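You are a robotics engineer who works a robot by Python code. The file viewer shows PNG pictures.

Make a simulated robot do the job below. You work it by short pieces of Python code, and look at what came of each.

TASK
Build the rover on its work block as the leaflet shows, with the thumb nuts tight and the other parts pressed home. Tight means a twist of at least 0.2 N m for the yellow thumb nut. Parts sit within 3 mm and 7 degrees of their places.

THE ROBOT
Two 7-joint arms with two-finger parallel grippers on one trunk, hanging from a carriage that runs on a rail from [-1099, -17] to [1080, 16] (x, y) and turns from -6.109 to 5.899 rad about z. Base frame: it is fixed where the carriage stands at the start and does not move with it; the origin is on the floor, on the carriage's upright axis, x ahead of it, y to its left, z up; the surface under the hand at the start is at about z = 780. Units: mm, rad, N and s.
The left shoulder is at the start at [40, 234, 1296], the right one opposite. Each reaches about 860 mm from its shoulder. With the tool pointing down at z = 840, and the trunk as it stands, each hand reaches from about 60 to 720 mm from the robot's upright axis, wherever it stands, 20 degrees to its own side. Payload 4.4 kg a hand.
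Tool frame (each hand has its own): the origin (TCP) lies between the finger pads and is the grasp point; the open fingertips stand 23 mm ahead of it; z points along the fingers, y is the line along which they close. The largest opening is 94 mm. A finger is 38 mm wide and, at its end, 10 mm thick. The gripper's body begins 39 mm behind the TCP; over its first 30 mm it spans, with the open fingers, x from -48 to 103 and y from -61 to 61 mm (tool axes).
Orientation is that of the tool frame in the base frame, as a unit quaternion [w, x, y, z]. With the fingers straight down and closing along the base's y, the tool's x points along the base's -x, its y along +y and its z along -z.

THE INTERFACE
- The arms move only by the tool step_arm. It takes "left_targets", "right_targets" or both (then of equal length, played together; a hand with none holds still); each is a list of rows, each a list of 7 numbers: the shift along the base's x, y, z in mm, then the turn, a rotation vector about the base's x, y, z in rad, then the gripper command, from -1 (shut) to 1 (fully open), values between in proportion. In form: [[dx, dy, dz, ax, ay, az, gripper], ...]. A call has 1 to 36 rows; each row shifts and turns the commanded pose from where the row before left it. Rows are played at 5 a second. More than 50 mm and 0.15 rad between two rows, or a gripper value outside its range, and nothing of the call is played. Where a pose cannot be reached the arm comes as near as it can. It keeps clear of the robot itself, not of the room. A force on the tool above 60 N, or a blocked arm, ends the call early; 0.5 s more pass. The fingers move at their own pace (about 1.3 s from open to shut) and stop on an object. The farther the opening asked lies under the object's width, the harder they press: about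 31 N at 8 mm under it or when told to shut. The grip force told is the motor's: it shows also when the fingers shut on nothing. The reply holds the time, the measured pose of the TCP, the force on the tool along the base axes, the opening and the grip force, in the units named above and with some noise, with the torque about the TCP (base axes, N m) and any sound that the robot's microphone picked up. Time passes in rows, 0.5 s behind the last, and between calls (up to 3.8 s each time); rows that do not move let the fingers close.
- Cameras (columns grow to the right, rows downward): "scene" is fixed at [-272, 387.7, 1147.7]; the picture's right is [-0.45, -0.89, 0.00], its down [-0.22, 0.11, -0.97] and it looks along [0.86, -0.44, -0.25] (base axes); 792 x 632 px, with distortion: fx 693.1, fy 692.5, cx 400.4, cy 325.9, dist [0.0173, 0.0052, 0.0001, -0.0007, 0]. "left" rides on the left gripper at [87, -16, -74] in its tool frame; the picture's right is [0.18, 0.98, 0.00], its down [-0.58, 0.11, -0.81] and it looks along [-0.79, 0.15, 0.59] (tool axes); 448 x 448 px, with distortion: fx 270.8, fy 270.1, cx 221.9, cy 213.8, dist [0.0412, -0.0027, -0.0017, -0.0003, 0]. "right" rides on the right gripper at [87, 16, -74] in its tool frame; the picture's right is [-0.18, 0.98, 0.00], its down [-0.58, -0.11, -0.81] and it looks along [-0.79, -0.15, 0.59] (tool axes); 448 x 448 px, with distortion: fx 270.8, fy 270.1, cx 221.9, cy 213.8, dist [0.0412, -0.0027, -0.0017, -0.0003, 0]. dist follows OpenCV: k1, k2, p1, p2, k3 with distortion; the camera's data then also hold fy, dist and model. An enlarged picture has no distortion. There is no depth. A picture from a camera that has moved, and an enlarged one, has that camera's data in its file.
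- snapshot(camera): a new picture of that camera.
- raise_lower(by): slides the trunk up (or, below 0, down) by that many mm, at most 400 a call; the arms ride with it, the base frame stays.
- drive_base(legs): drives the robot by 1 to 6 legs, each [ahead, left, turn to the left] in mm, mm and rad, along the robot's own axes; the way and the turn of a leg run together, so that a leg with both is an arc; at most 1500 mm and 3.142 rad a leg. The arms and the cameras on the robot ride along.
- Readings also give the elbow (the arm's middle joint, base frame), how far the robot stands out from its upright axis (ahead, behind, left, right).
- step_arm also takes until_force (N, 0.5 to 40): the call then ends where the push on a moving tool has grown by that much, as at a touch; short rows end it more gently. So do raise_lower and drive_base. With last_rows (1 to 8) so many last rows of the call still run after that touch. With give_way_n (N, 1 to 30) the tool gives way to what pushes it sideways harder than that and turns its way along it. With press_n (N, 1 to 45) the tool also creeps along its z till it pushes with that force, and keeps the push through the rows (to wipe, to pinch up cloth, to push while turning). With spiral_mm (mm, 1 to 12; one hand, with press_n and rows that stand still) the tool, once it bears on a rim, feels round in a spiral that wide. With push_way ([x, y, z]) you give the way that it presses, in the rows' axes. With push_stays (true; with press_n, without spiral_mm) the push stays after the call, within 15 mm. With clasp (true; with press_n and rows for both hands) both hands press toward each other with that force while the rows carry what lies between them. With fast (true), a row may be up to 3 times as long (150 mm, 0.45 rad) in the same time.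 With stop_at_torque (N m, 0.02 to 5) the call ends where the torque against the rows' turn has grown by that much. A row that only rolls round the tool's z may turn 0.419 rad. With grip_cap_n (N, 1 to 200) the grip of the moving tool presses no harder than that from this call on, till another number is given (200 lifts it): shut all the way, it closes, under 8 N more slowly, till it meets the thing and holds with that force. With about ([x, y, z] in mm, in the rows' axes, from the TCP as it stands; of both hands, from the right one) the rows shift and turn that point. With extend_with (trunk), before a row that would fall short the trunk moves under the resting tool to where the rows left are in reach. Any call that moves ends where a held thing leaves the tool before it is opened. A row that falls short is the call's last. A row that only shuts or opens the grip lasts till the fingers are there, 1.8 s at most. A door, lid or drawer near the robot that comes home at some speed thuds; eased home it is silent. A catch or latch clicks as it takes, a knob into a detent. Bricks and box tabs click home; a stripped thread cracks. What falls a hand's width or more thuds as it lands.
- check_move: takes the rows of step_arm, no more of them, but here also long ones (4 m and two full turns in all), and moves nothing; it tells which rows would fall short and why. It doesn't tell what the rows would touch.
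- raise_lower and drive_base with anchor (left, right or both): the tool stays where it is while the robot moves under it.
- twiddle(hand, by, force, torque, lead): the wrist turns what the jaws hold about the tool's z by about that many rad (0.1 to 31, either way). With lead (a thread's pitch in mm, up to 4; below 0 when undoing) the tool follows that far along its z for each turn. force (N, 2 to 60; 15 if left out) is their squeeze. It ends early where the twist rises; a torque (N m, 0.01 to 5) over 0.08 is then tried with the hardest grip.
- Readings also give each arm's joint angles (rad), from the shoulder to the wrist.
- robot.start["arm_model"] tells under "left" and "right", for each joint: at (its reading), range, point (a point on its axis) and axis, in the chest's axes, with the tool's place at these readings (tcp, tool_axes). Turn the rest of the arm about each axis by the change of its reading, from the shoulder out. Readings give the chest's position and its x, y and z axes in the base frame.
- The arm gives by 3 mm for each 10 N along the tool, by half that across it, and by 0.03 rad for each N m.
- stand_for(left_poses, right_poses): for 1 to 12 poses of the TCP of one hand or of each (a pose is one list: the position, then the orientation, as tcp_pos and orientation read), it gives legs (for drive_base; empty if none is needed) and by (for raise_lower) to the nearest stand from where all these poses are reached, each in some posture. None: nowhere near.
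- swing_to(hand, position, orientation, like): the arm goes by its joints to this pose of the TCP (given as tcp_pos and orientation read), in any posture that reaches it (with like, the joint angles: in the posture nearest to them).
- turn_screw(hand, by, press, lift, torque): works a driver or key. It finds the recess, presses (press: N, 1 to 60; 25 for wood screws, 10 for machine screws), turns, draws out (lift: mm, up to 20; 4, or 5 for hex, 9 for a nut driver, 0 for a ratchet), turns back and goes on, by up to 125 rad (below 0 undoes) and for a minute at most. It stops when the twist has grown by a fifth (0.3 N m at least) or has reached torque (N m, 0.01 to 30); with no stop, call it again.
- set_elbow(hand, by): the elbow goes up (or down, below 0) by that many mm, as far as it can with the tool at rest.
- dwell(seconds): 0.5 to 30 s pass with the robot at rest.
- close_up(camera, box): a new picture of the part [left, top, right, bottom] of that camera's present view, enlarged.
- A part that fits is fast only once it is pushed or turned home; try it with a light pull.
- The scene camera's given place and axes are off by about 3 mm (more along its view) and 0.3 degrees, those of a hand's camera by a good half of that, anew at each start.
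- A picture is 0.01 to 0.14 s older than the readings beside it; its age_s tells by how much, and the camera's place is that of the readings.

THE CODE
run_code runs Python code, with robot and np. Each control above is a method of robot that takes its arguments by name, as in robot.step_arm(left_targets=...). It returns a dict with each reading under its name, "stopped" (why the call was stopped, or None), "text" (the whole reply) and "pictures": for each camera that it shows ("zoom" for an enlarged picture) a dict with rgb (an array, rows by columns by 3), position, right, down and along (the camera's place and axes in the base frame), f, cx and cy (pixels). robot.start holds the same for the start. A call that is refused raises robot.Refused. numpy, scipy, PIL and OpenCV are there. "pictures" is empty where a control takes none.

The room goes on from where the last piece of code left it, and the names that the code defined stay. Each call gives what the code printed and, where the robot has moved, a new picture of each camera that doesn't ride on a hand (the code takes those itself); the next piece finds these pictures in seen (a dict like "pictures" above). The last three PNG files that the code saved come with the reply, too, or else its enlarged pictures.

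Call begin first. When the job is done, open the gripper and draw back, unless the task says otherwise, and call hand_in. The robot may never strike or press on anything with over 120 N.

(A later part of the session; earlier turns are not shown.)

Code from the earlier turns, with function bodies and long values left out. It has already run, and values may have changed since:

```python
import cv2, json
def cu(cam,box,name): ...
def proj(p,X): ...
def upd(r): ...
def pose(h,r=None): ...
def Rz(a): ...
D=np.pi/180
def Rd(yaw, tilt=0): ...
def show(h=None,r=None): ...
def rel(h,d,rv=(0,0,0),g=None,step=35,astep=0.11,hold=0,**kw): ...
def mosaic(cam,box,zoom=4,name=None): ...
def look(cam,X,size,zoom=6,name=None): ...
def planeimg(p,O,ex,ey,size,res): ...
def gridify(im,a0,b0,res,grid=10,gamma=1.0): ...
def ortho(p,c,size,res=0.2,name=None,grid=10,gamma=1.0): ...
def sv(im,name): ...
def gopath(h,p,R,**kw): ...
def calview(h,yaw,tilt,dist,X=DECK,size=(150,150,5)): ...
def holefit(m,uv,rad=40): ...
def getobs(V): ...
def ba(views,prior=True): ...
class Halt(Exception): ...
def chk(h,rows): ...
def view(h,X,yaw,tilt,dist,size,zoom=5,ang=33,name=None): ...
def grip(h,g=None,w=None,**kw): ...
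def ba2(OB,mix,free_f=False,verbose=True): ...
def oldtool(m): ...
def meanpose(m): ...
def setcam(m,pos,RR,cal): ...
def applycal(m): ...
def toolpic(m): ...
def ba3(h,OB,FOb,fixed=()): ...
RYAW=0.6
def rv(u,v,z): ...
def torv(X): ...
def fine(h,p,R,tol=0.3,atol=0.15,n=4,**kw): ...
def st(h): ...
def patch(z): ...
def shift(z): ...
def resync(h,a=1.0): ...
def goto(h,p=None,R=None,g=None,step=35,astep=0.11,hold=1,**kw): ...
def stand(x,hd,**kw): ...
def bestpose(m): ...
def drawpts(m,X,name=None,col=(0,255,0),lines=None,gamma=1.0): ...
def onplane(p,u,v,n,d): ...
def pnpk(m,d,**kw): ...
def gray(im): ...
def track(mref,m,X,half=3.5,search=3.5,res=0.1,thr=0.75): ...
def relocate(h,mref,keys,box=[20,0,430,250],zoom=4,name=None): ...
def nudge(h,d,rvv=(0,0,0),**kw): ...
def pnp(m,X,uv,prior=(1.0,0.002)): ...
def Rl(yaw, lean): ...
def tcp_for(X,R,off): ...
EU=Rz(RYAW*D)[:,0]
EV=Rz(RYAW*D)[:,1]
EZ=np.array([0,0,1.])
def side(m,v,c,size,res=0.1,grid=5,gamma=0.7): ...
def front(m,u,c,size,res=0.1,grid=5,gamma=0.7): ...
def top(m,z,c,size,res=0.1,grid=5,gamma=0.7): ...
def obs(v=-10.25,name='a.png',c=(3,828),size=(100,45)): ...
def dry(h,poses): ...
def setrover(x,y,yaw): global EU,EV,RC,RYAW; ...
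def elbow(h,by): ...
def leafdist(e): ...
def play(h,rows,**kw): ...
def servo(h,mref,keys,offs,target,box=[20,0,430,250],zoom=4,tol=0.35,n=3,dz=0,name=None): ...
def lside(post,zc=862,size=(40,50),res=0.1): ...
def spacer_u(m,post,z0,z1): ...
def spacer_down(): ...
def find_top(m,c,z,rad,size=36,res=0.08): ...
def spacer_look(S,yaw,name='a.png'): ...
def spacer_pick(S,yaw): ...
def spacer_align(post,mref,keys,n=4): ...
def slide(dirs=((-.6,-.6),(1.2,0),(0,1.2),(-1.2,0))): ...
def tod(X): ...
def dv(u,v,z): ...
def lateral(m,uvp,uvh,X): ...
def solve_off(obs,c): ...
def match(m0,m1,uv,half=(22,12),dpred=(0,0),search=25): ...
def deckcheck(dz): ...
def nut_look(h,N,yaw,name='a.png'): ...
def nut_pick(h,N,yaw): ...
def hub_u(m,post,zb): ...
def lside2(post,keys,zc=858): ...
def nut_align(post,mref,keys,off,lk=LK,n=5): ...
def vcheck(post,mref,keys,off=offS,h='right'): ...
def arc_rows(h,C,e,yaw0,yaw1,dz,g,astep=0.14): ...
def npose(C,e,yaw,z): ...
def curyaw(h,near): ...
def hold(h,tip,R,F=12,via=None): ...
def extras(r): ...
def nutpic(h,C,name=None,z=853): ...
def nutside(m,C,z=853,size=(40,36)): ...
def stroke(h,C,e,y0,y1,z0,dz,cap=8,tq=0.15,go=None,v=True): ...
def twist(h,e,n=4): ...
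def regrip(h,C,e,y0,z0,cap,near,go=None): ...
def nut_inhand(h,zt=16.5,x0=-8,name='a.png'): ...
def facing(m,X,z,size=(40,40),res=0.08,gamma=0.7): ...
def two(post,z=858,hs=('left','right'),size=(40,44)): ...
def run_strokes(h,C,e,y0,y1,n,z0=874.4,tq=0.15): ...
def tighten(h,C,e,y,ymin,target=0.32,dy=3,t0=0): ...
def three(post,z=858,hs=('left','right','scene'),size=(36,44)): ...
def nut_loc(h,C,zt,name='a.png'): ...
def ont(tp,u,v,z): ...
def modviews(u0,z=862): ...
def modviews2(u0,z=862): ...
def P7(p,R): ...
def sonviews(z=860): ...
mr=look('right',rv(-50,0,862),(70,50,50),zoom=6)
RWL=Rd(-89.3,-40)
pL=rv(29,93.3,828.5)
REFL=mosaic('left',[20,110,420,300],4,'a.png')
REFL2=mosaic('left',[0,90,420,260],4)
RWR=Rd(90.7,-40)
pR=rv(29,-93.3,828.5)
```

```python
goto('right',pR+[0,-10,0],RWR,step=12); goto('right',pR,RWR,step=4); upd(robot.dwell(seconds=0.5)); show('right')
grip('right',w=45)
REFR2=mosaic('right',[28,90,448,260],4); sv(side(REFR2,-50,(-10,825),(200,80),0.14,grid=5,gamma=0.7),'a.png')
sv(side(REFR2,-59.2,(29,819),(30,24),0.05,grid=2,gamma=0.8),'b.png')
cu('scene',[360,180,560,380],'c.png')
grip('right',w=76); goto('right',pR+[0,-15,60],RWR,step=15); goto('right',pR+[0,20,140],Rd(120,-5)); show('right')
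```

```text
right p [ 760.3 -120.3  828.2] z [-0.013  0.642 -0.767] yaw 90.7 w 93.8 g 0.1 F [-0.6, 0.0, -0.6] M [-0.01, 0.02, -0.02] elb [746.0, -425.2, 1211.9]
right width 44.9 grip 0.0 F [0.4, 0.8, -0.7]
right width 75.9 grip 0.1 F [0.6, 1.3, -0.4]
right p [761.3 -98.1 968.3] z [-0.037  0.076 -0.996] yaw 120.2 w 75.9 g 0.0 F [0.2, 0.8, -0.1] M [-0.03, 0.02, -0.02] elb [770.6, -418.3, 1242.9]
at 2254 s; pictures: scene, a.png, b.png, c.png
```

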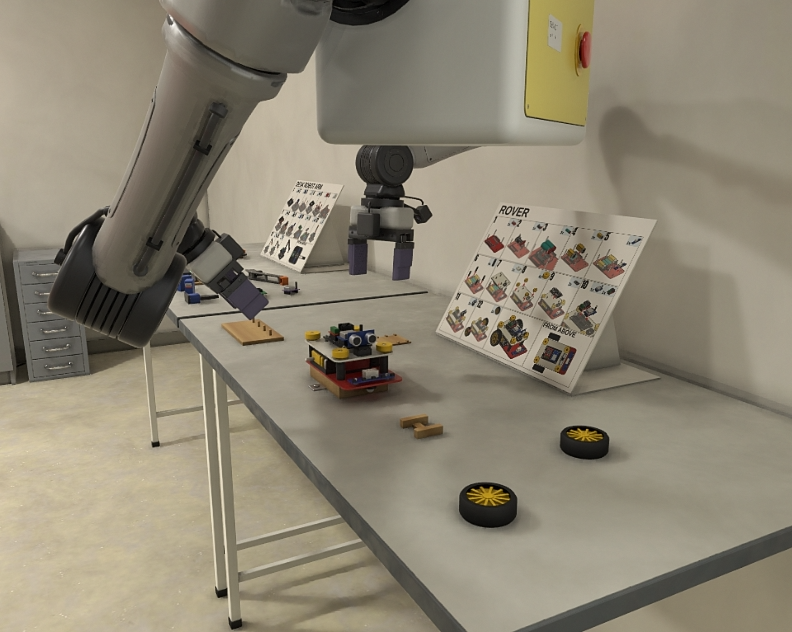

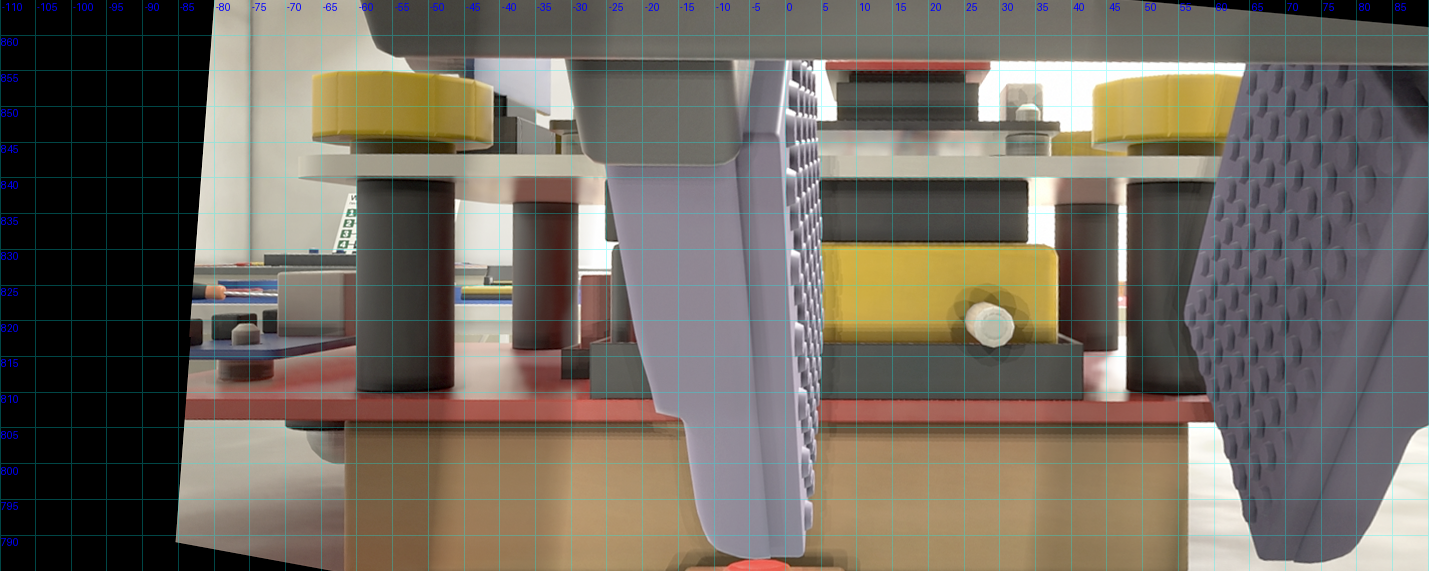

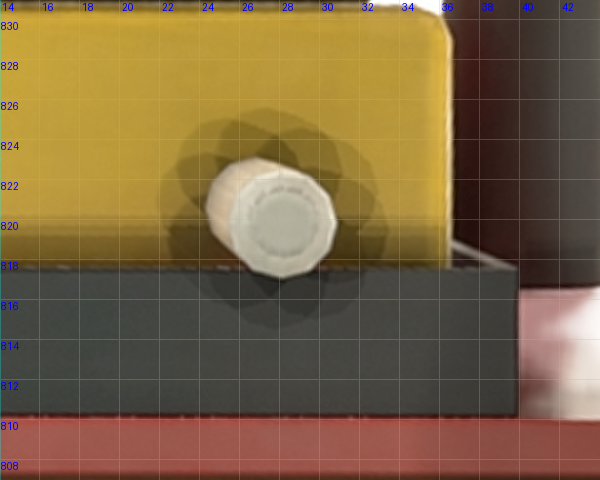

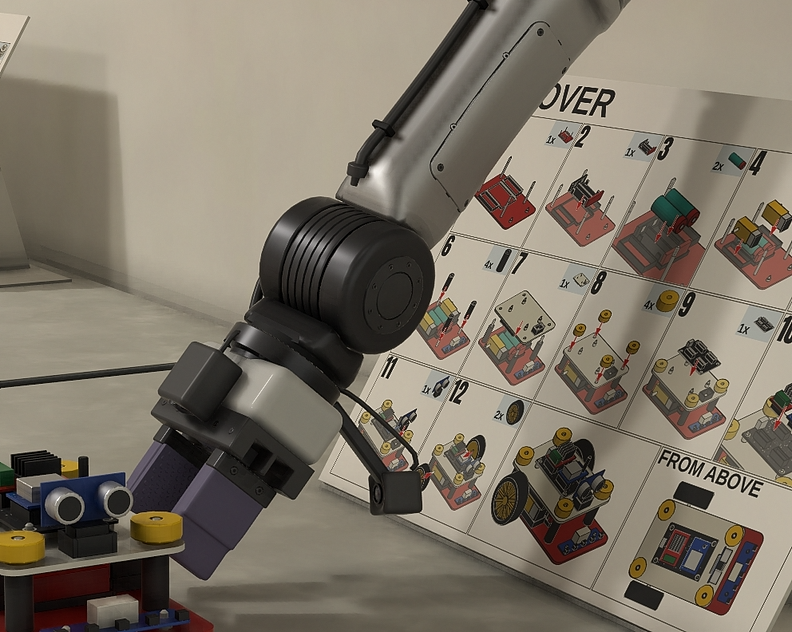

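```python
goto('left',[720,130,960],Rd(-150,0)); grip('left',g=1)
stand(10,0.66); show()
W1=np.array([264,13.]); RP=Rd(-190,50)
def wheel_tcp(Wc,R,zc=782.5,sh=4):
    "TCP that puts the fingers' low corner on the tread line, shifted by sh toward the wrist"
    w=R[:,2].copy(); w[2]=0; w/=np.linalg.norm(w)
    return np.array([Wc[0],Wc[1],zc])-sh*w-R@np.array([-19,0,23.])
pw=wheel_tcp(W1,RP); print(pw)
dry('left',[(pw+[40,30,120],Rd(-175,25)),(pw+[0,0,70],RP),(pw,RP)])
goto('left',pw+[40,30,120],Rd(-175,25)); goto('left',pw+[0,0,65],RP); upd(robot.dwell(seconds=0.5)); show('left')
MW=look('left',[*W1,795],(80,80,30),zoom=4,name='a.png'); ortho(MW,[*W1,803],(80,80),0.1,'b.png',grid=5,gamma=0.6);
```

```text
left width 94.0 grip 0.1 F [0.1, -0.2, 0.3]
stand [7.8, 0.0, 0.668] None
left p [397.4 122.2 959.9] z [ 0.001 -0.002 -1.   ] yaw -150.2 w 94.0 g 0.1 F [0.2, -0.1, 0.0] M [0.02, 0.04, -0.02] elb [166.5, 348.5, 1095.3]
right p [ 436.3 -106.5  968.9] z [-0.036  0.077 -0.996] yaw 119.8 w 75.9 g 0.1 F [-0.4, 0.1, 0.5] M [-0.04, 0.02, 0.0] elb [438.2, -428.1, 1241.4]
[254.737  14.633 811.839]
5 every row is in reach
left p [253.4  14.7 874.9] z [ 0.754 -0.133 -0.643] yaw 170.0 w 94.0 g 0.1 F [-0.9, 0.7, -0.6] M [0.01, 0.02, 0.01] elb [110.4, 360.5, 1040.8]
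at 2265 s; pictures: scene, a.png, b.png
```

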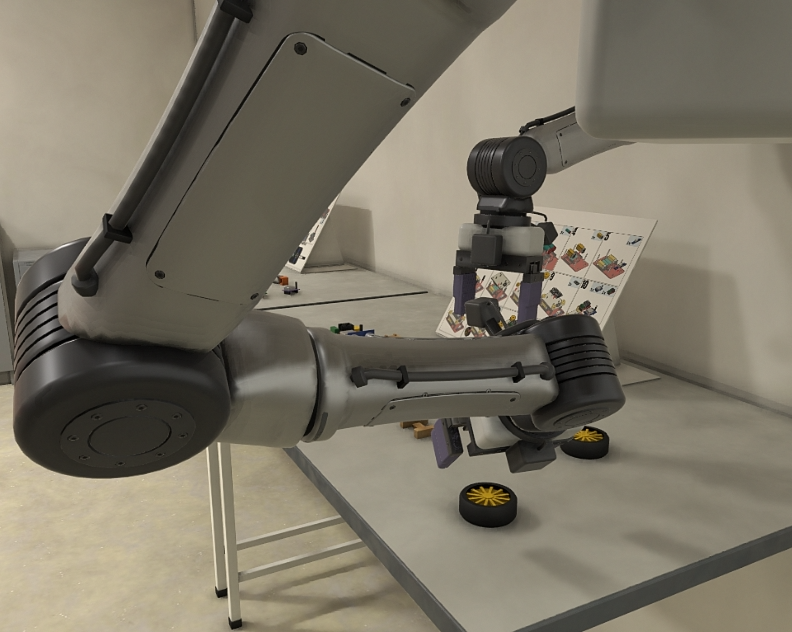

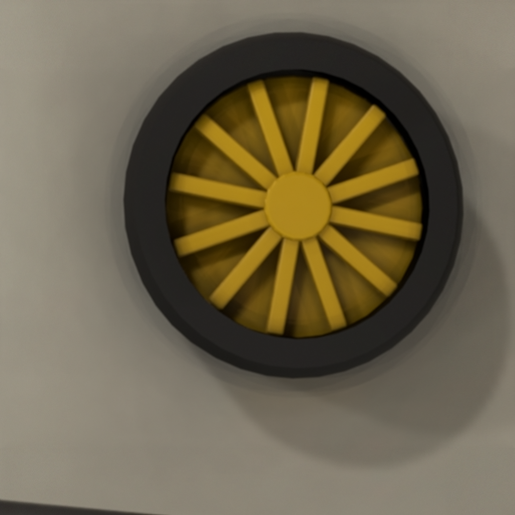

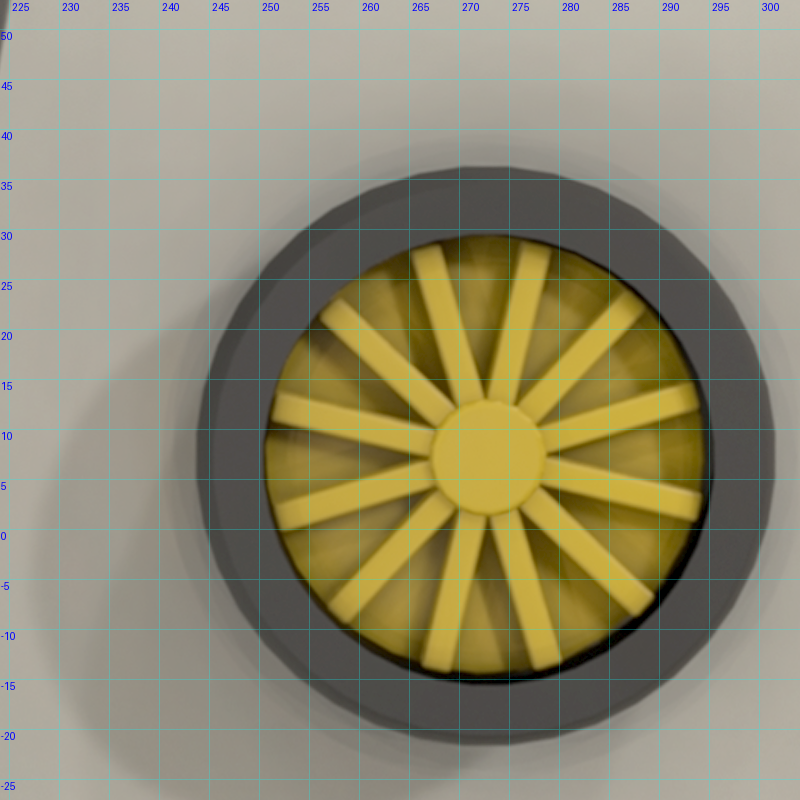

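```python
W1=np.array([272.9,7.1]); pw=wheel_tcp(W1,RP,zc=781.5); print(pw)
grip('left',w=76); goto('left',pw+[0,0,45],RP); goto('left',pw+[0,0,12],RP,step=8); r=goto('left',pw,RP,step=2,until_force=3); show('left')
ms=look('scene',[*W1,795],(90,90,40),zoom=4,name='a.png')
r=grip('left',g=-1,grip_cap_n=200); assert 54<r['left_width']<62
RPa=meanpose if False else None
rel('left',[0,0,25],step=6); goto('left',pw+[0,0,110],RP); show('left')
MWL=mosaic('left',[120,90,330,250],4,'b.png')
```

```text
[263.637   8.733 810.839]
left width 75.8 grip 0.0 F [-1.0, -0.2, -0.3]
left p [263.8   9.6 809.8] z [ 0.754 -0.132 -0.643] yaw 170.0 w 75.8 g 0.0 F [-0.3, -0.3, 0.0] M [-0.01, -0.01, -0.01] elb [97.5, 337.7, 1024.2]
left width 58.9 grip 31.6 F [0.1, -0.3, 0.0]
left p [262.3   7.9 919.8] z [ 0.755 -0.129 -0.643] yaw 170.2 w 58.9 g 30.6 F [-0.3, -0.1, -0.6] M [0.01, 0.01, 0.01] elb [127.4, 355.5, 1054.2]
at 2275 s; pictures: scene, a.png, b.png
```

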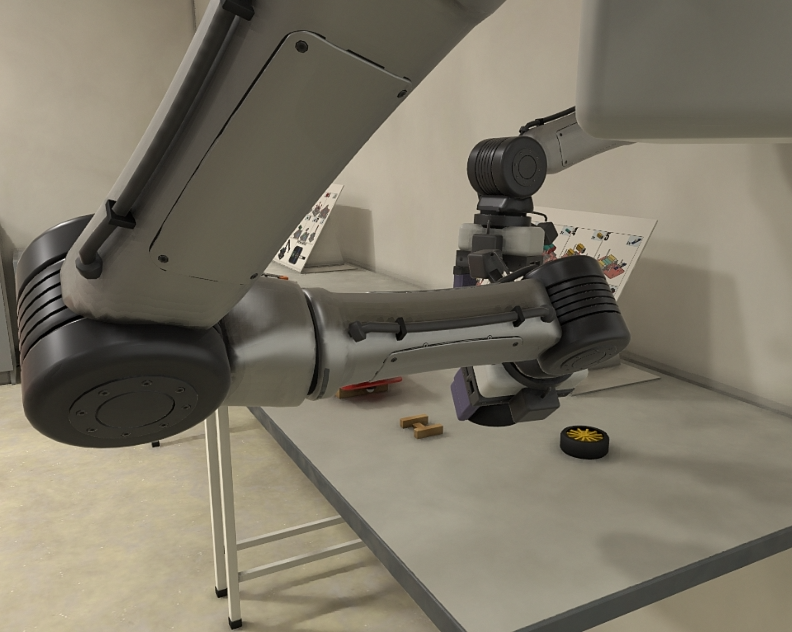

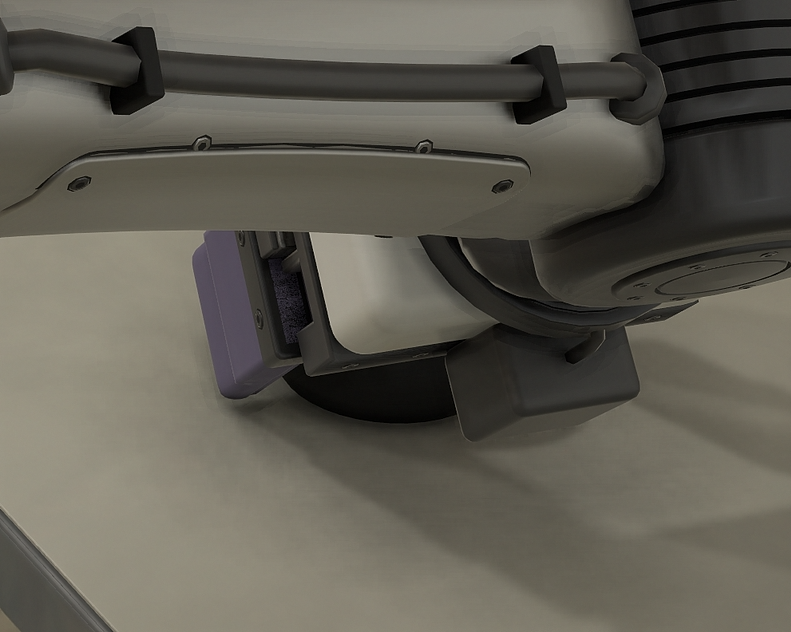

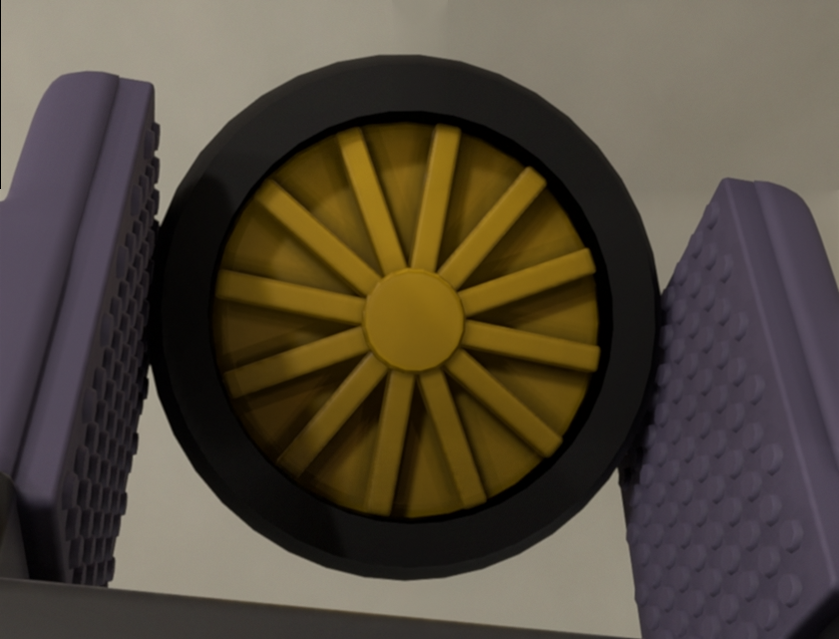

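```python
dry('left',[([380,90,950],Rd(-150,15)),([430,140,945],Rd(-100,-20)),([440,150,935],RWL)])
goto('left',[380,90,950],Rd(-150,15)); goto('left',[430,140,945],Rd(-100,-20)); goto('left',[440,150,935],RWL); show('left')
stand(330,0.68)
goto('left',[760,110,930],RWL)
goto('right',[770,-110,955],Rd(90.7,-30)); grip('right',g=1); upd(robot.dwell(seconds=0.5)); show()
pl,Rl_=pose('left'); 
mr=look('right',pl+[0,-31,-9],(76,30,76),zoom=6,name='a.png')
MWL2=mosaic('left',[120,90,330,250],4,'b.png')
look('scene',pl+[0,-20,-9],(76,50,76),zoom=6,name='c.png');
```

```text
9 every row is in reach
left p [441.5 150.3 936.3] z [ 0.015 -0.641 -0.767] yaw -89.1 w 58.9 g 30.9 F [-0.4, -0.5, -0.8] M [0.04, -0.03, 0.0] elb [115.3, 310.7, 1025.4]
stand [327.4, 7.6, 0.681] None
right width 93.8 grip 0.1 F [0.5, -0.1, -0.4]
left p [761.1 110.6 930.5] z [ 0.009 -0.648 -0.762] yaw -89.4 w 58.9 g 31.0 F [0.7, 0.6, -0.7] M [-0.01, -0.01, -0.01] elb [440.2, 288.5, 1025.2]
right p [ 767.8 -107.6  955.6] z [-0.006  0.498 -0.867] yaw 90.8 w 93.8 g 0.0 F [-0.1, 0.0, 0.7] M [0.02, 0.0, 0.01] elb [751.6, -434.3, 1316.2]
at 2288 s; pictures: scene, a.png, b.png, c.png
```

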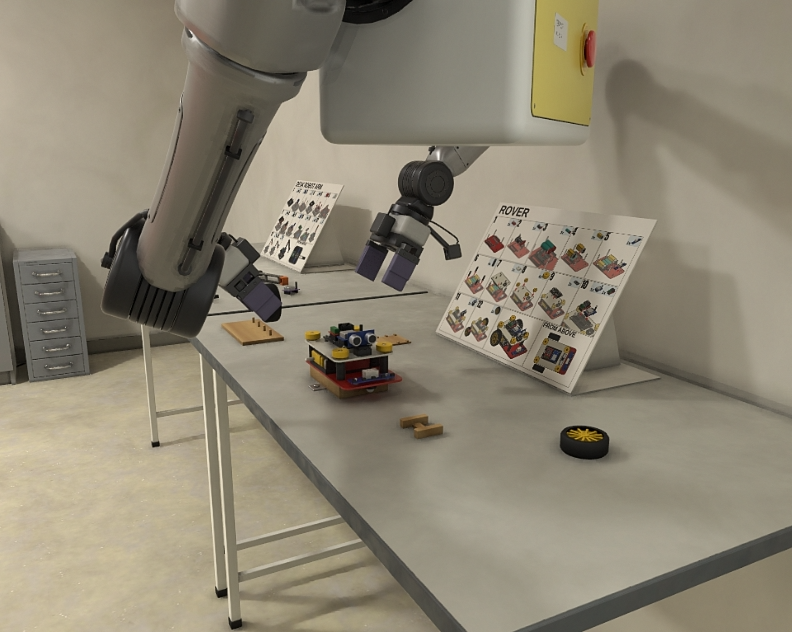

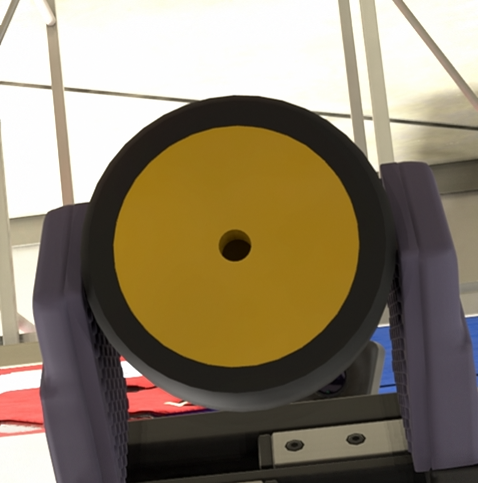

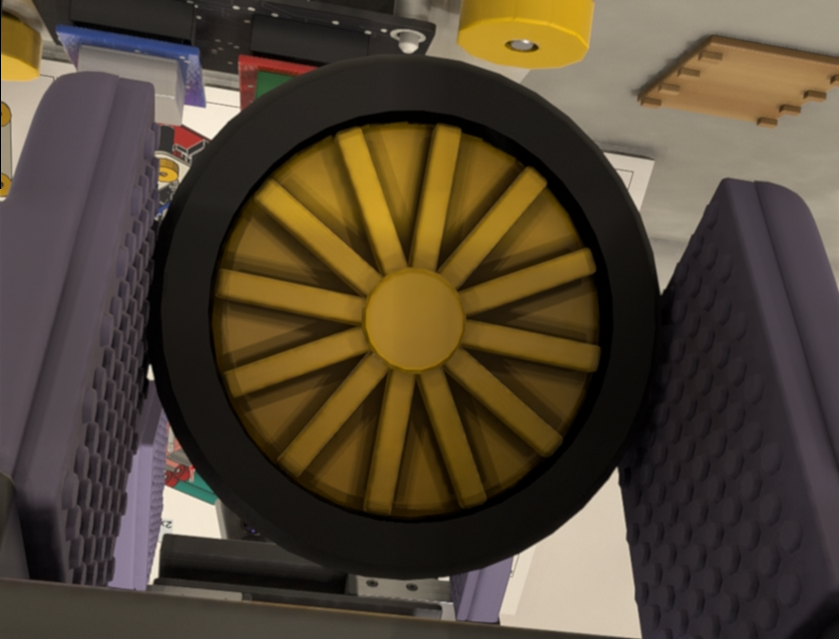

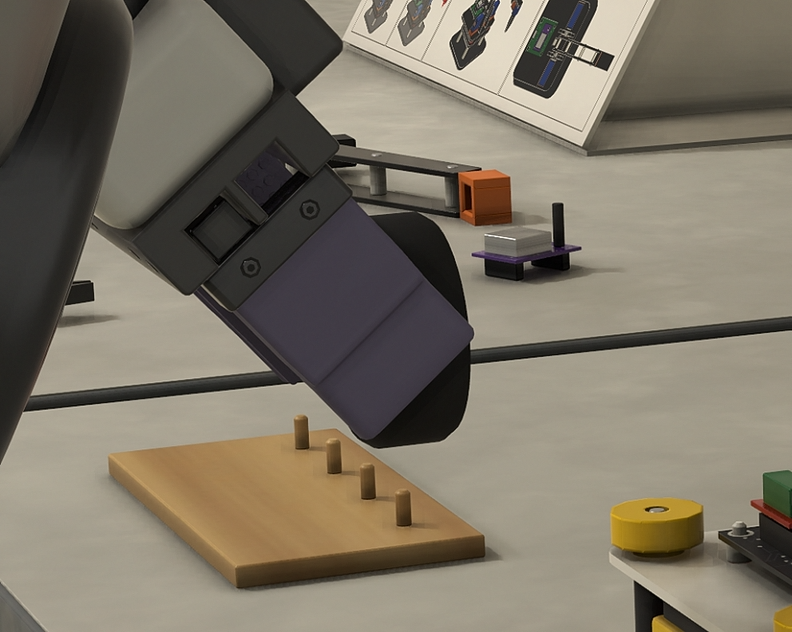

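```python
nT=np.array([np.sin(50*D),0,-np.cos(50*D)]); upT=np.array([-np.cos(50*D),0,-np.sin(50*D)]); yT=np.array([0,1.,0])
def fitcirc(m,O,ex,ey,r0,sign,chan=lambda im:im[...,0].astype(float),dr=2.0,res=0.05,iters=3):
    O=np.array(O,float)
    for it in range(iters):
        th=np.linspace(0,2*np.pi,180,endpoint=False); rr=np.arange(r0-dr,r0+dr,res)
        X=O+rr[None,:,None]*(np.cos(th)[:,None,None]*ex+np.sin(th)[:,None,None]*ey)
        uv=proj(m,X.reshape(-1,3)).reshape(len(th),len(rr),2).astype(np.float32)
        im=chan(cv2.remap(m['rgb'],uv[...,0],uv[...,1],cv2.INTER_CUBIC)); g=sign*np.gradient(cv2.GaussianBlur(im,(0,0),2,sigmaY=0.01),axis=1)
        re=rr[g.argmax(1)]; A=np.c_[np.cos(th),np.sin(th),np.ones(len(th))]; w=np.ones(len(th))
        for k in range(8):
            x=np.linalg.lstsq(A*w[:,None],re*w,rcond=None)[0]; e=re-A@x; w=1/np.sqrt(1+(e/0.1)**2)
        O=O+x[0]*ex+x[1]*ey; r0=x[2]
    return O,r0,np.median(abs(e))
tp=toolpic(MWL2); O0=-8*nT-9.3*upT
sv(gridify(planeimg(tp,O0,yT,upT,(66,66),0.08),0,-9.3,0.08,5,0.6),'a.png')
sv(side(REFL2,59.2,(29,819),(30,24),0.05,grid=2,gamma=0.8),'b.png')
sv(side(mr,(torv(pl)[1]-30.2),(torv(pl)[0],pl[2]-9.3),(80,76),0.1,grid=5,gamma=0.6),'c.png'); print(torv(pl))
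```

```text
[ 32.163 135.917 930.5  ]
at 2288 s; pictures: a.png, b.png, c.png
```

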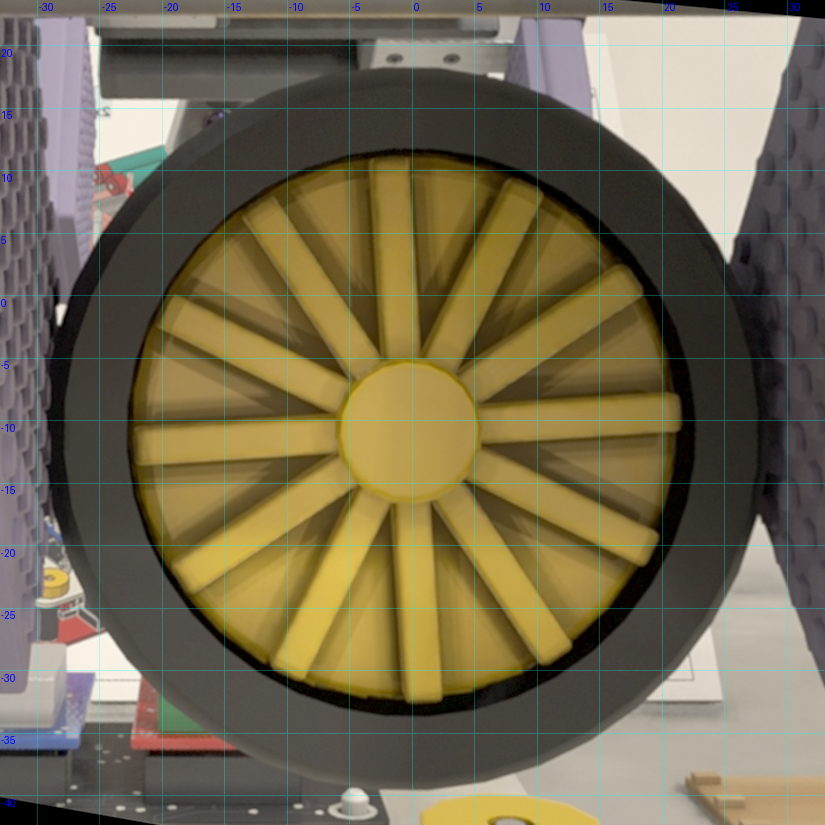

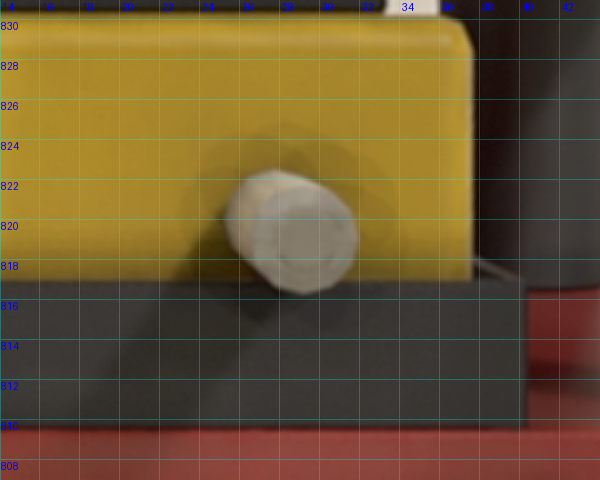

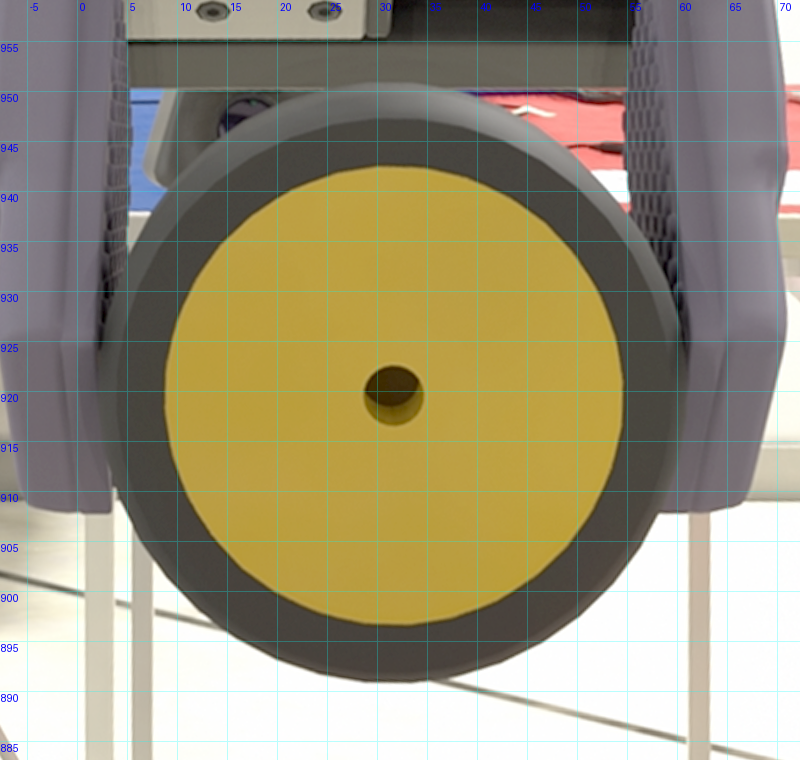

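```python
HW=-30.2*nT-11.0*upT
def mkfeat(mref,s,L):
    F={}
    for k,(u,z,v) in L.items():
        uv=proj(mref,rv(u,50*s,z))[0]; F[k]=onplane(mref,uv[0],uv[1],EV,rv(0,v*s,0)@EV)
    return F
FL={'spb':(-53,810,42),'nutTL':(-65,853,36.5),'nutBL':(-65,843.5,40),'peg':(-75,816.5,25.7),'nutBR':(-43,844,38),'rnut':(45,852,36.5),'pcbR':(28,855,19.8),'pcbL':(7.5,855,19.8),'sens':(-70,825,10),'rnutT':(54,854,40)}
def trackv(mref,m,X,half=3.5,search=4,res=0.1,thr=0.8):
    out={}
    for k,x in X.items():
        T=planeimg(mref,x,EU,EZ,2*half,res).astype(np.float32); S=planeimg(m,x,EU,EZ,2*(half+search),res).astype(np.float32)
        H,W=m['rgb'].shape[:2]; u,v=proj(m,x)[0]
        if not(20<u<W-20 and 20<v<H-20) or T.std()<2: continue
        c=cv2.matchTemplate(S,T,cv2.TM_CCOEFF_NORMED); i,j=np.unravel_index(c.argmax(),c.shape); n=(c.shape[0]-1)/2
        if c.max()>thr and 0<i<2*n and 0<j<2*n:
            out[k]=tuple(proj(m,x+EU*(j-n)*res-EZ*(i-n)*res)[0]); print('  %s %.2f (%.1f %.1f)'%(k,c.max(),(j-n)*res,-(i-n)*res),end=';')
    print(); return out
def wcheck(h,mref,F,Hh,tip,keys=None):
    s=1 if h=='left' else -1
    m=mosaic(h,[0,90,420,260] if h=='left' else [28,90,448,260],4)
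    d=trackv(mref,m,{k:F[k] for k in (keys or F)})
    p,R=pnp(m,[F[k] for k in d],list(d.values()),prior=(2,0.002))
    hole=torv(p+R@Hh); ax=Rz(-RYAW*D)@R@nT; print('hole',hole.round(2),'tip',tip,'axis',ax.round(3))
    sv(side(m,50*s,(-10,825),(200,80),0.14,grid=5,gamma=0.7),'a.png'); return hole,ax
FEL=mkfeat(REFL2,1,FL); TIPL=np.array([29.3,59.2,819.0])
goto('left',tcp_for(rv(29.3,90,880),RWL,HW),RWL); goto('left',tcp_for(rv(29.3,80,819),RWL,HW),RWL,step=12); goto('left',tcp_for(rv(29.3,65,819),RWL,HW),RWL,step=4,until_force=2); show('left')
hole,ax=wcheck('left',REFL2,FEL,HW,TIPL)
look('scene',rv(29,65,820),(76,60,76),zoom=6,name='b.png');
```

```text
left p [757.5  70.6 829.5] z [ 0.004 -0.641 -0.768] yaw -89.3 w 58.9 g 30.3 F [0.5, -0.1, -0.5] M [0.02, -0.02, 0.02] elb [445.1, 253.4, 1024.4]
  spb 1.00 (-0.7 0.5);  nutTL 1.00 (-0.1 0.5);  nutBL 0.99 (-0.1 0.6);  peg 0.96 (-0.3 0.5);  nutBR 0.93 (-2.3 0.5);  pcbR 0.87 (0.1 1.3);  pcbL 0.85 (-0.2 1.2);  sens 1.00 (-0.1 0.6);  rnutT 0.87 (0.1 1.4);
pnp shift [ 0.02 -0.63 -1.01] [-0.    0.19 -0.05] res [0.77 0.4  0.27 0.19 2.54 0.2  0.22 0.12 0.2 ]
hole [ 27.83  65.3  817.42] tip [ 29.3  59.2 819. ] axis [0.001 1.    0.002]
at 2292 s; pictures: scene, a.png, b.png
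```

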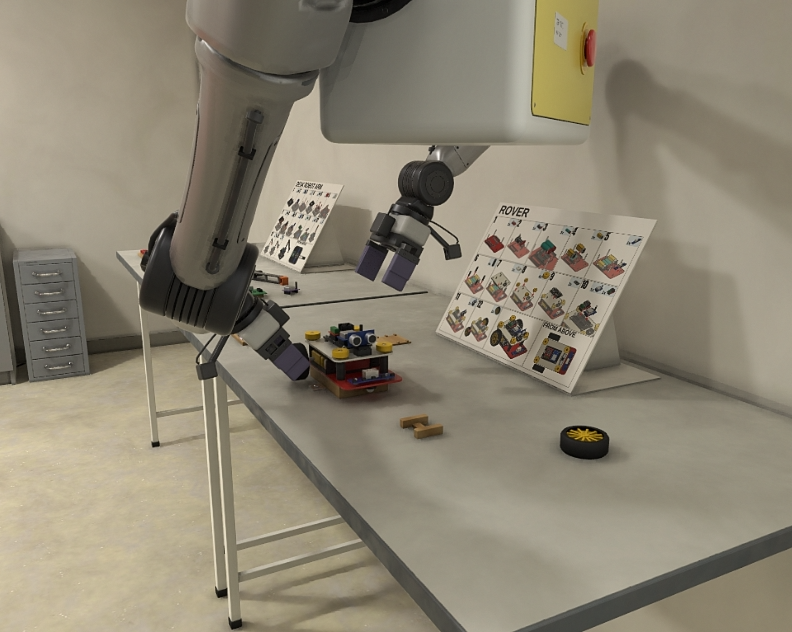

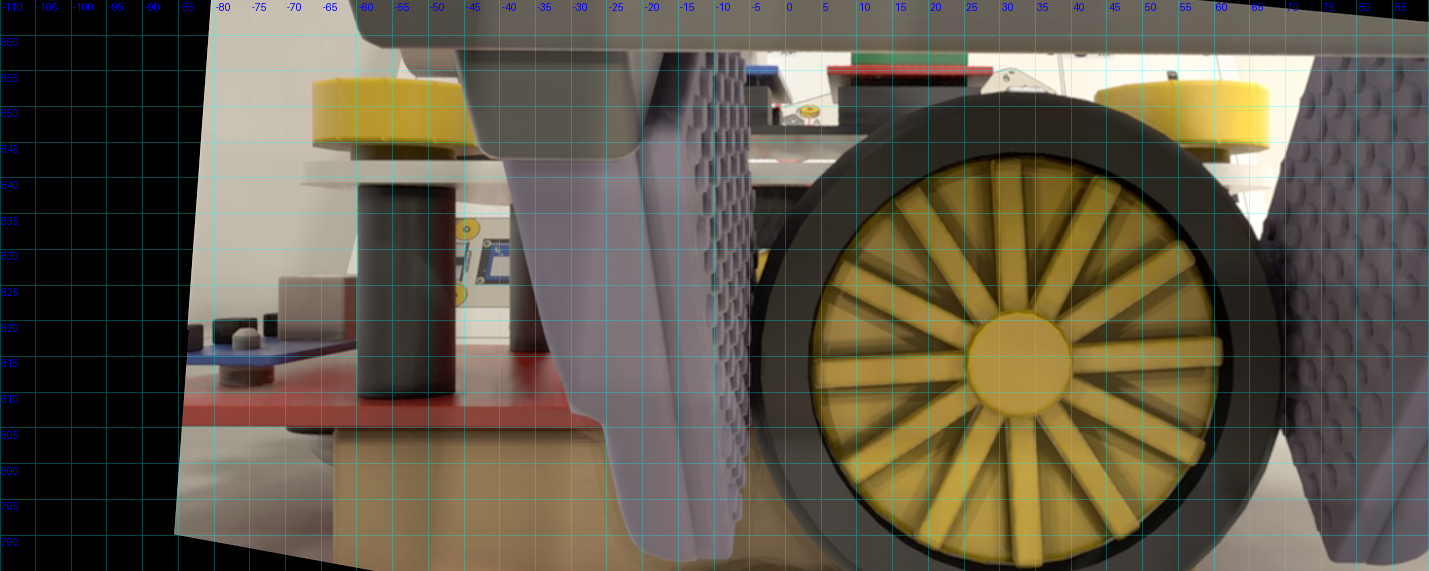

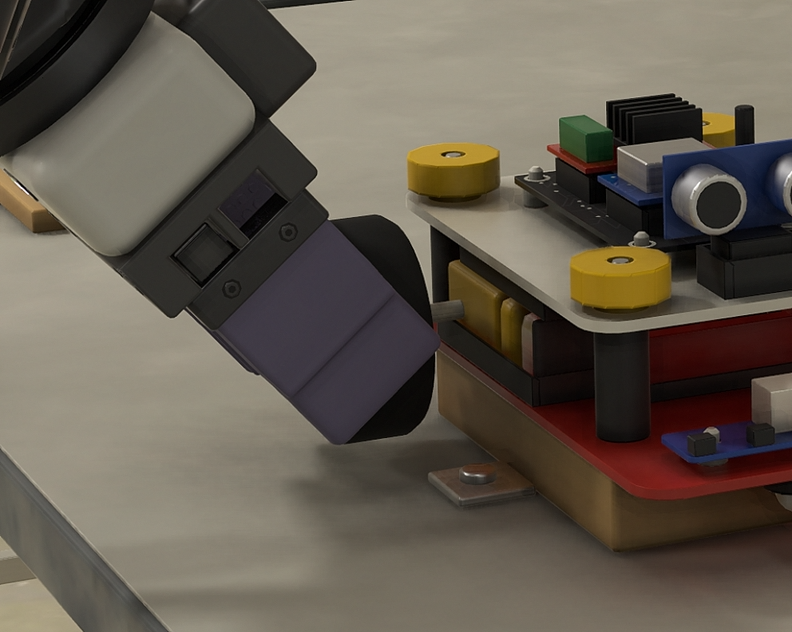

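```python
KW=['spb','nutTL','nutBL','peg','pcbR','pcbL','sens','rnutT']
for i in range(4):
    e=TIPL+[0,2.0,0]-hole
    if i>0 and np.hypot(e[0],e[2])<0.4: break
    nudge('left',e*(1 if i==0 else 0.8)); hole,ax=wcheck('left',REFL2,FEL,HW,TIPL,KW)
show('left')
```

```text
spb 0.99 (-0.6 0.5);  nutTL 1.00 (-0.3 0.3);  nutBL 0.99 (-0.3 0.6);  peg 0.97 (-0.1 0.6);  sens 1.00 (-0.2 0.5);
pnp shift [ 0.8   0.87 -0.47] [-0.   -0.01 -0.05] res [0.33 0.07 0.23 0.16 0.05]
hole [ 29.73  61.88 820.19] tip [ 29.3  59.2 819. ] axis [0.002 1.    0.003]
  spb 0.99 (0.6 0.4);  nutTL 1.00 (0.6 0.3);  nutBL 0.99 (0.7 0.4);  peg 0.97 (0.8 0.4);  sens 1.00 (0.7 0.4);  rnutT 0.83 (-3.3 -0.0);
pnp shift [-0.02  1.3  -0.39] [-0.    0.02  0.  ] res [0.17 0.17 0.19 0.12 0.01 2.94]
hole [ 30.15  61.98 819.2 ] tip [ 29.3  59.2 819. ] axis [0.001 1.    0.001]
  spb 0.99 (-1.1 0.3);  nutTL 1.00 (-0.9 0.4);  nutBL 0.99 (-0.9 0.4);  peg 0.96 (-0.8 0.4);  pcbR 0.95 (-0.8 0.5);  pcbL 0.91 (-0.9 0.6);  sens 1.00 (-0.9 0.4);  rnutT 0.93 (3.2 0.5);
pnp shift [ 0.87 -0.21 -0.43] [ 0.01  0.03 -0.04] res [0.29 0.04 0.03 0.14 0.01 0.14 0.02 3.89]
hole [ 28.91  58.61 818.38] tip [ 29.3  59.2 819. ] axis [0.002 1.    0.001]
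  spb 1.00 (-0.4 0.9);  nutTL 1.00 (-0.3 0.8);  nutBL 0.99 (-0.3 1.0);  peg 0.98 (-0.2 1.0);  sens 1.00 (-0.2 0.9);
pnp shift [ 0.53  0.38 -0.89] [ 0.   -0.01 -0.04] res [0.13 0.07 0.15 0.08 0.07]
hole [ 29.1   61.79 819.31] tip [ 29.3  59.2 819. ] axis [0.002 1.    0.002]
left p [758.3  67.  831.7] z [ 0.004 -0.641 -0.768] yaw -89.4 w 58.9 g 30.9 F [0.1, 1.3, -0.6] M [0.01, -0.02, 0.01] elb [446.7, 247.4, 1027.1]
at 2294 s; pictures: scene, a.png
```

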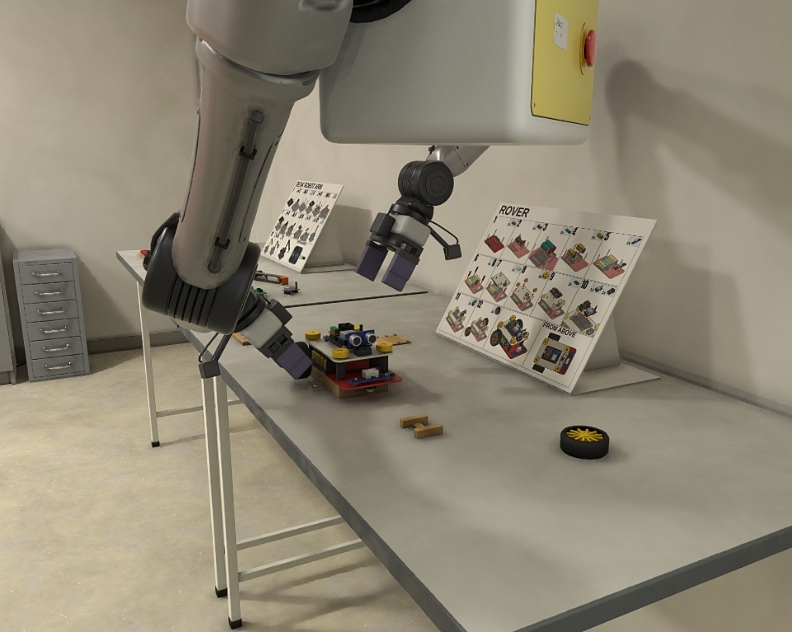

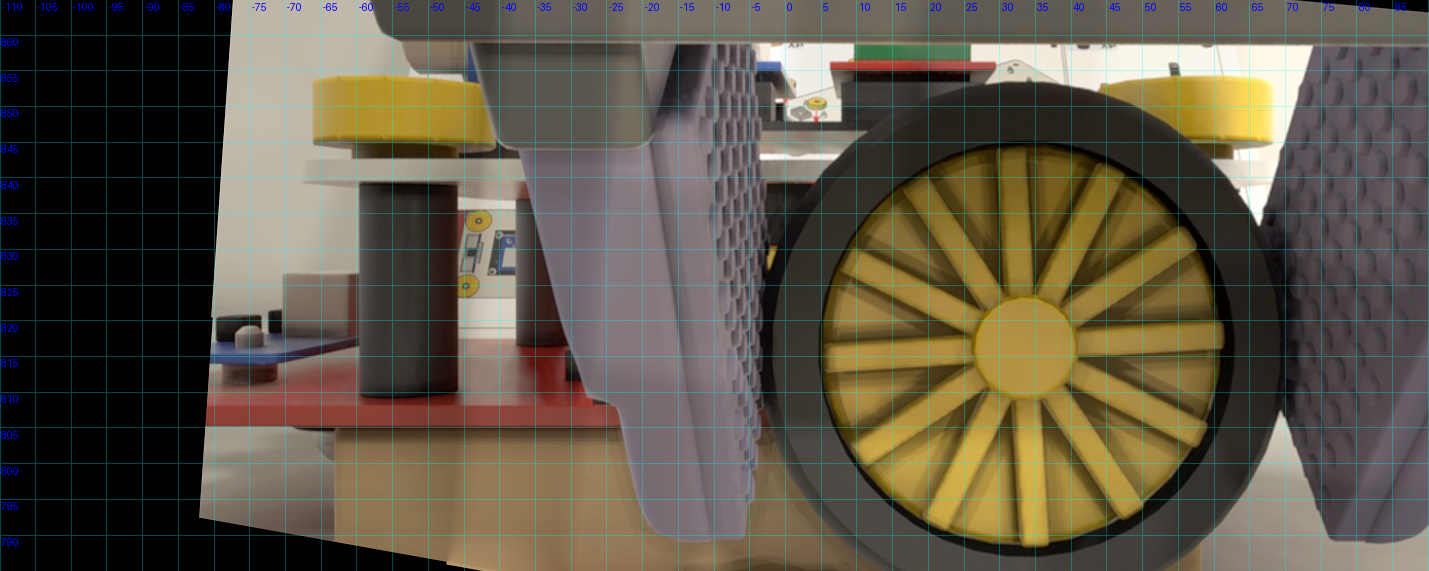

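```python
grip('right',w=16)
CORN=np.array([-19,0,23.])
goto('right',tcp_for(rv(28.2,-85,880),RWR,CORN),RWR); goto('right',tcp_for(rv(28.2,-70,812),RWR,CORN),RWR,step=12); goto('right',tcp_for(rv(28.2,-55,812),RWR,CORN),RWR,step=3,until_force=2); show('right')
m=mosaic('right',[130,90,330,260],4); sv(side(m,-50,(29,818),(70,60),0.1,grid=5,gamma=0.7),'a.png')
r=rel('right',EV*9,step=0.5,until_force=1.5); show('right'); print(torv(pose('right')[0]+RWR@CORN))
look('scene',rv(29,-65,820),(76,60,76),zoom=6,name='b.png');
```

```text
right width 20.5 grip 0.1 F [0.1, -0.3, 0.8]
right p [ 760.6 -110.6  817.3] z [-0.01   0.64  -0.769] yaw 90.7 w 16.1 g 0.0 F [-0.4, -0.6, -0.6] M [0.03, 0.0, -0.02] elb [748.1, -415.3, 1196.9]
STOPPED: stopped in row 13 (right hand): the force on the tool changed by as much as was asked; the commanded pose now lies on the row's line, as far along as 
right p [ 760.5 -105.4  817.5] z [-0.01   0.64  -0.769] yaw 90.7 w 16.1 g 0.0 F [0.4, -0.4, -0.2] M [-0.02, -0.01, 0.0] elb [748.8, -412.3, 1197.9]
STOPPED: stopped in row 13 (right hand): the force on the tool changed by as much as was asked; the commanded pose now lies on the row's line, as far along as the tool got
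[ 28.924 -50.72  812.094]
at 2306 s; pictures: scene, a.png, b.png
```

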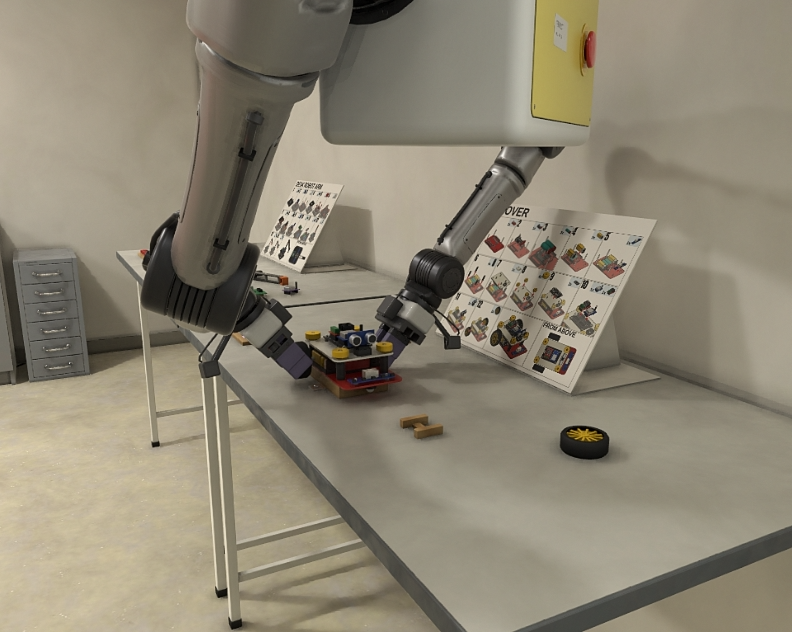

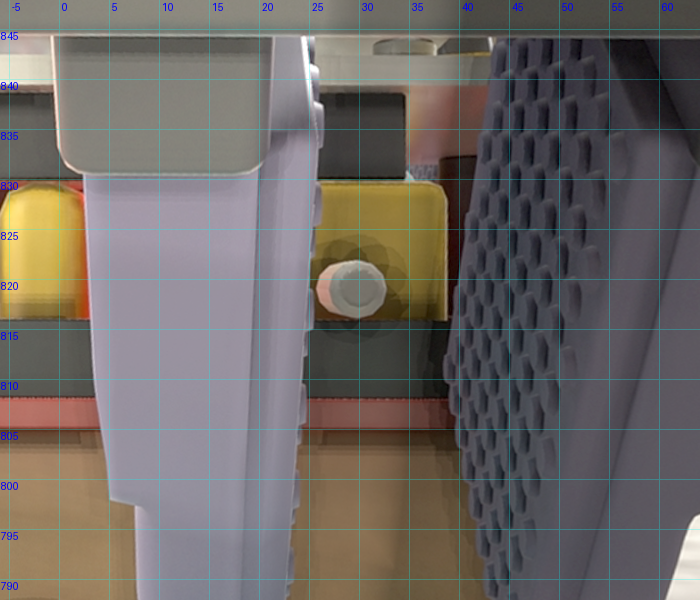

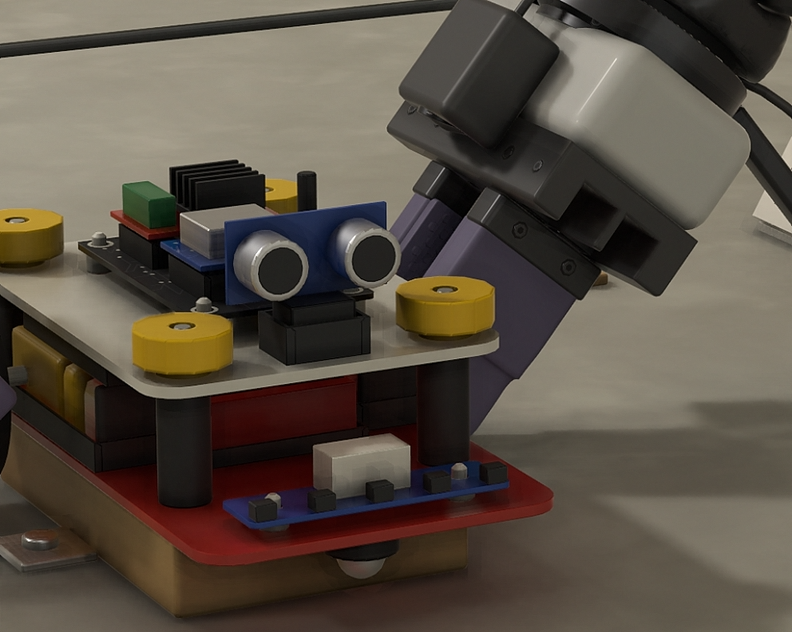

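```python
KW=['spb','nutTL','nutBL','peg','pcbR','pcbL','sens']
hole,ax=wcheck('left',REFL2,FEL,HW,TIPL,KW)
r=rel('left',-EV*14,step=0.6,until_force=3); show()
hole,ax=wcheck('left',REFL2,FEL,HW,TIPL,KW)
look('scene',rv(29,55,820),(76,60,76),zoom=6,name='b.png');
```

```text
spb 0.99 (-0.5 0.9);  nutTL 1.00 (-0.1 0.9);  nutBL 0.99 (0.0 1.1);  peg 0.98 (0.0 1.0);  sens 1.00 (-0.1 1.0);
pnp shift [ 0.29  0.32 -0.94] [-0.01 -0.03 -0.02] res [0.5  0.04 0.22 0.11 0.03]
hole [ 29.38  61.52 819.57] tip [ 29.3  59.2 819. ] axis [0.001 1.    0.001]
  >> ['heard: snap']
STOPPED: stopped in row 19 (left hand): the force on the tool changed by as much as was asked; the commanded pose now lies on the row's line, as far along as t
left p [757.9  57.  831.4] z [ 0.005 -0.642 -0.767] yaw -89.4 w 58.9 g 30.5 F [0.0, 1.1, -1.3] M [0.0, 0.02, 0.01] elb [451.0, 249.8, 1023.2]
right p [ 760.4 -105.5  817.5] z [-0.009  0.639 -0.77 ] yaw 90.7 w 16.1 g 0.0 F [-0.3, -0.8, 0.4] M [0.01, 0.02, -0.01] elb [748.8, -412.3, 1197.9]
STOPPED: stopped in row 19 (left hand): the force on the tool changed by as much as was asked; the commanded pose now lies on the row's line, as far along as the tool got
  spb 0.99 (-0.1 1.1);  nutTL 1.00 (-0.3 0.9);  nutBL 0.99 (-0.1 1.0);  pcbL 0.91 (-0.6 0.8);  sens 1.00 (0.0 1.0);
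pnp shift [ 0.57  0.86 -1.02] [ 0.01  0.02 -0.01] res [0.1  0.25 0.1  0.1  0.1 ]
hole [ 29.04  52.37 819.09] tip [ 29.3  59.2 819. ] axis [0.002 1.    0.002]
at 2311 s; pictures: scene, a.png, b.png
```

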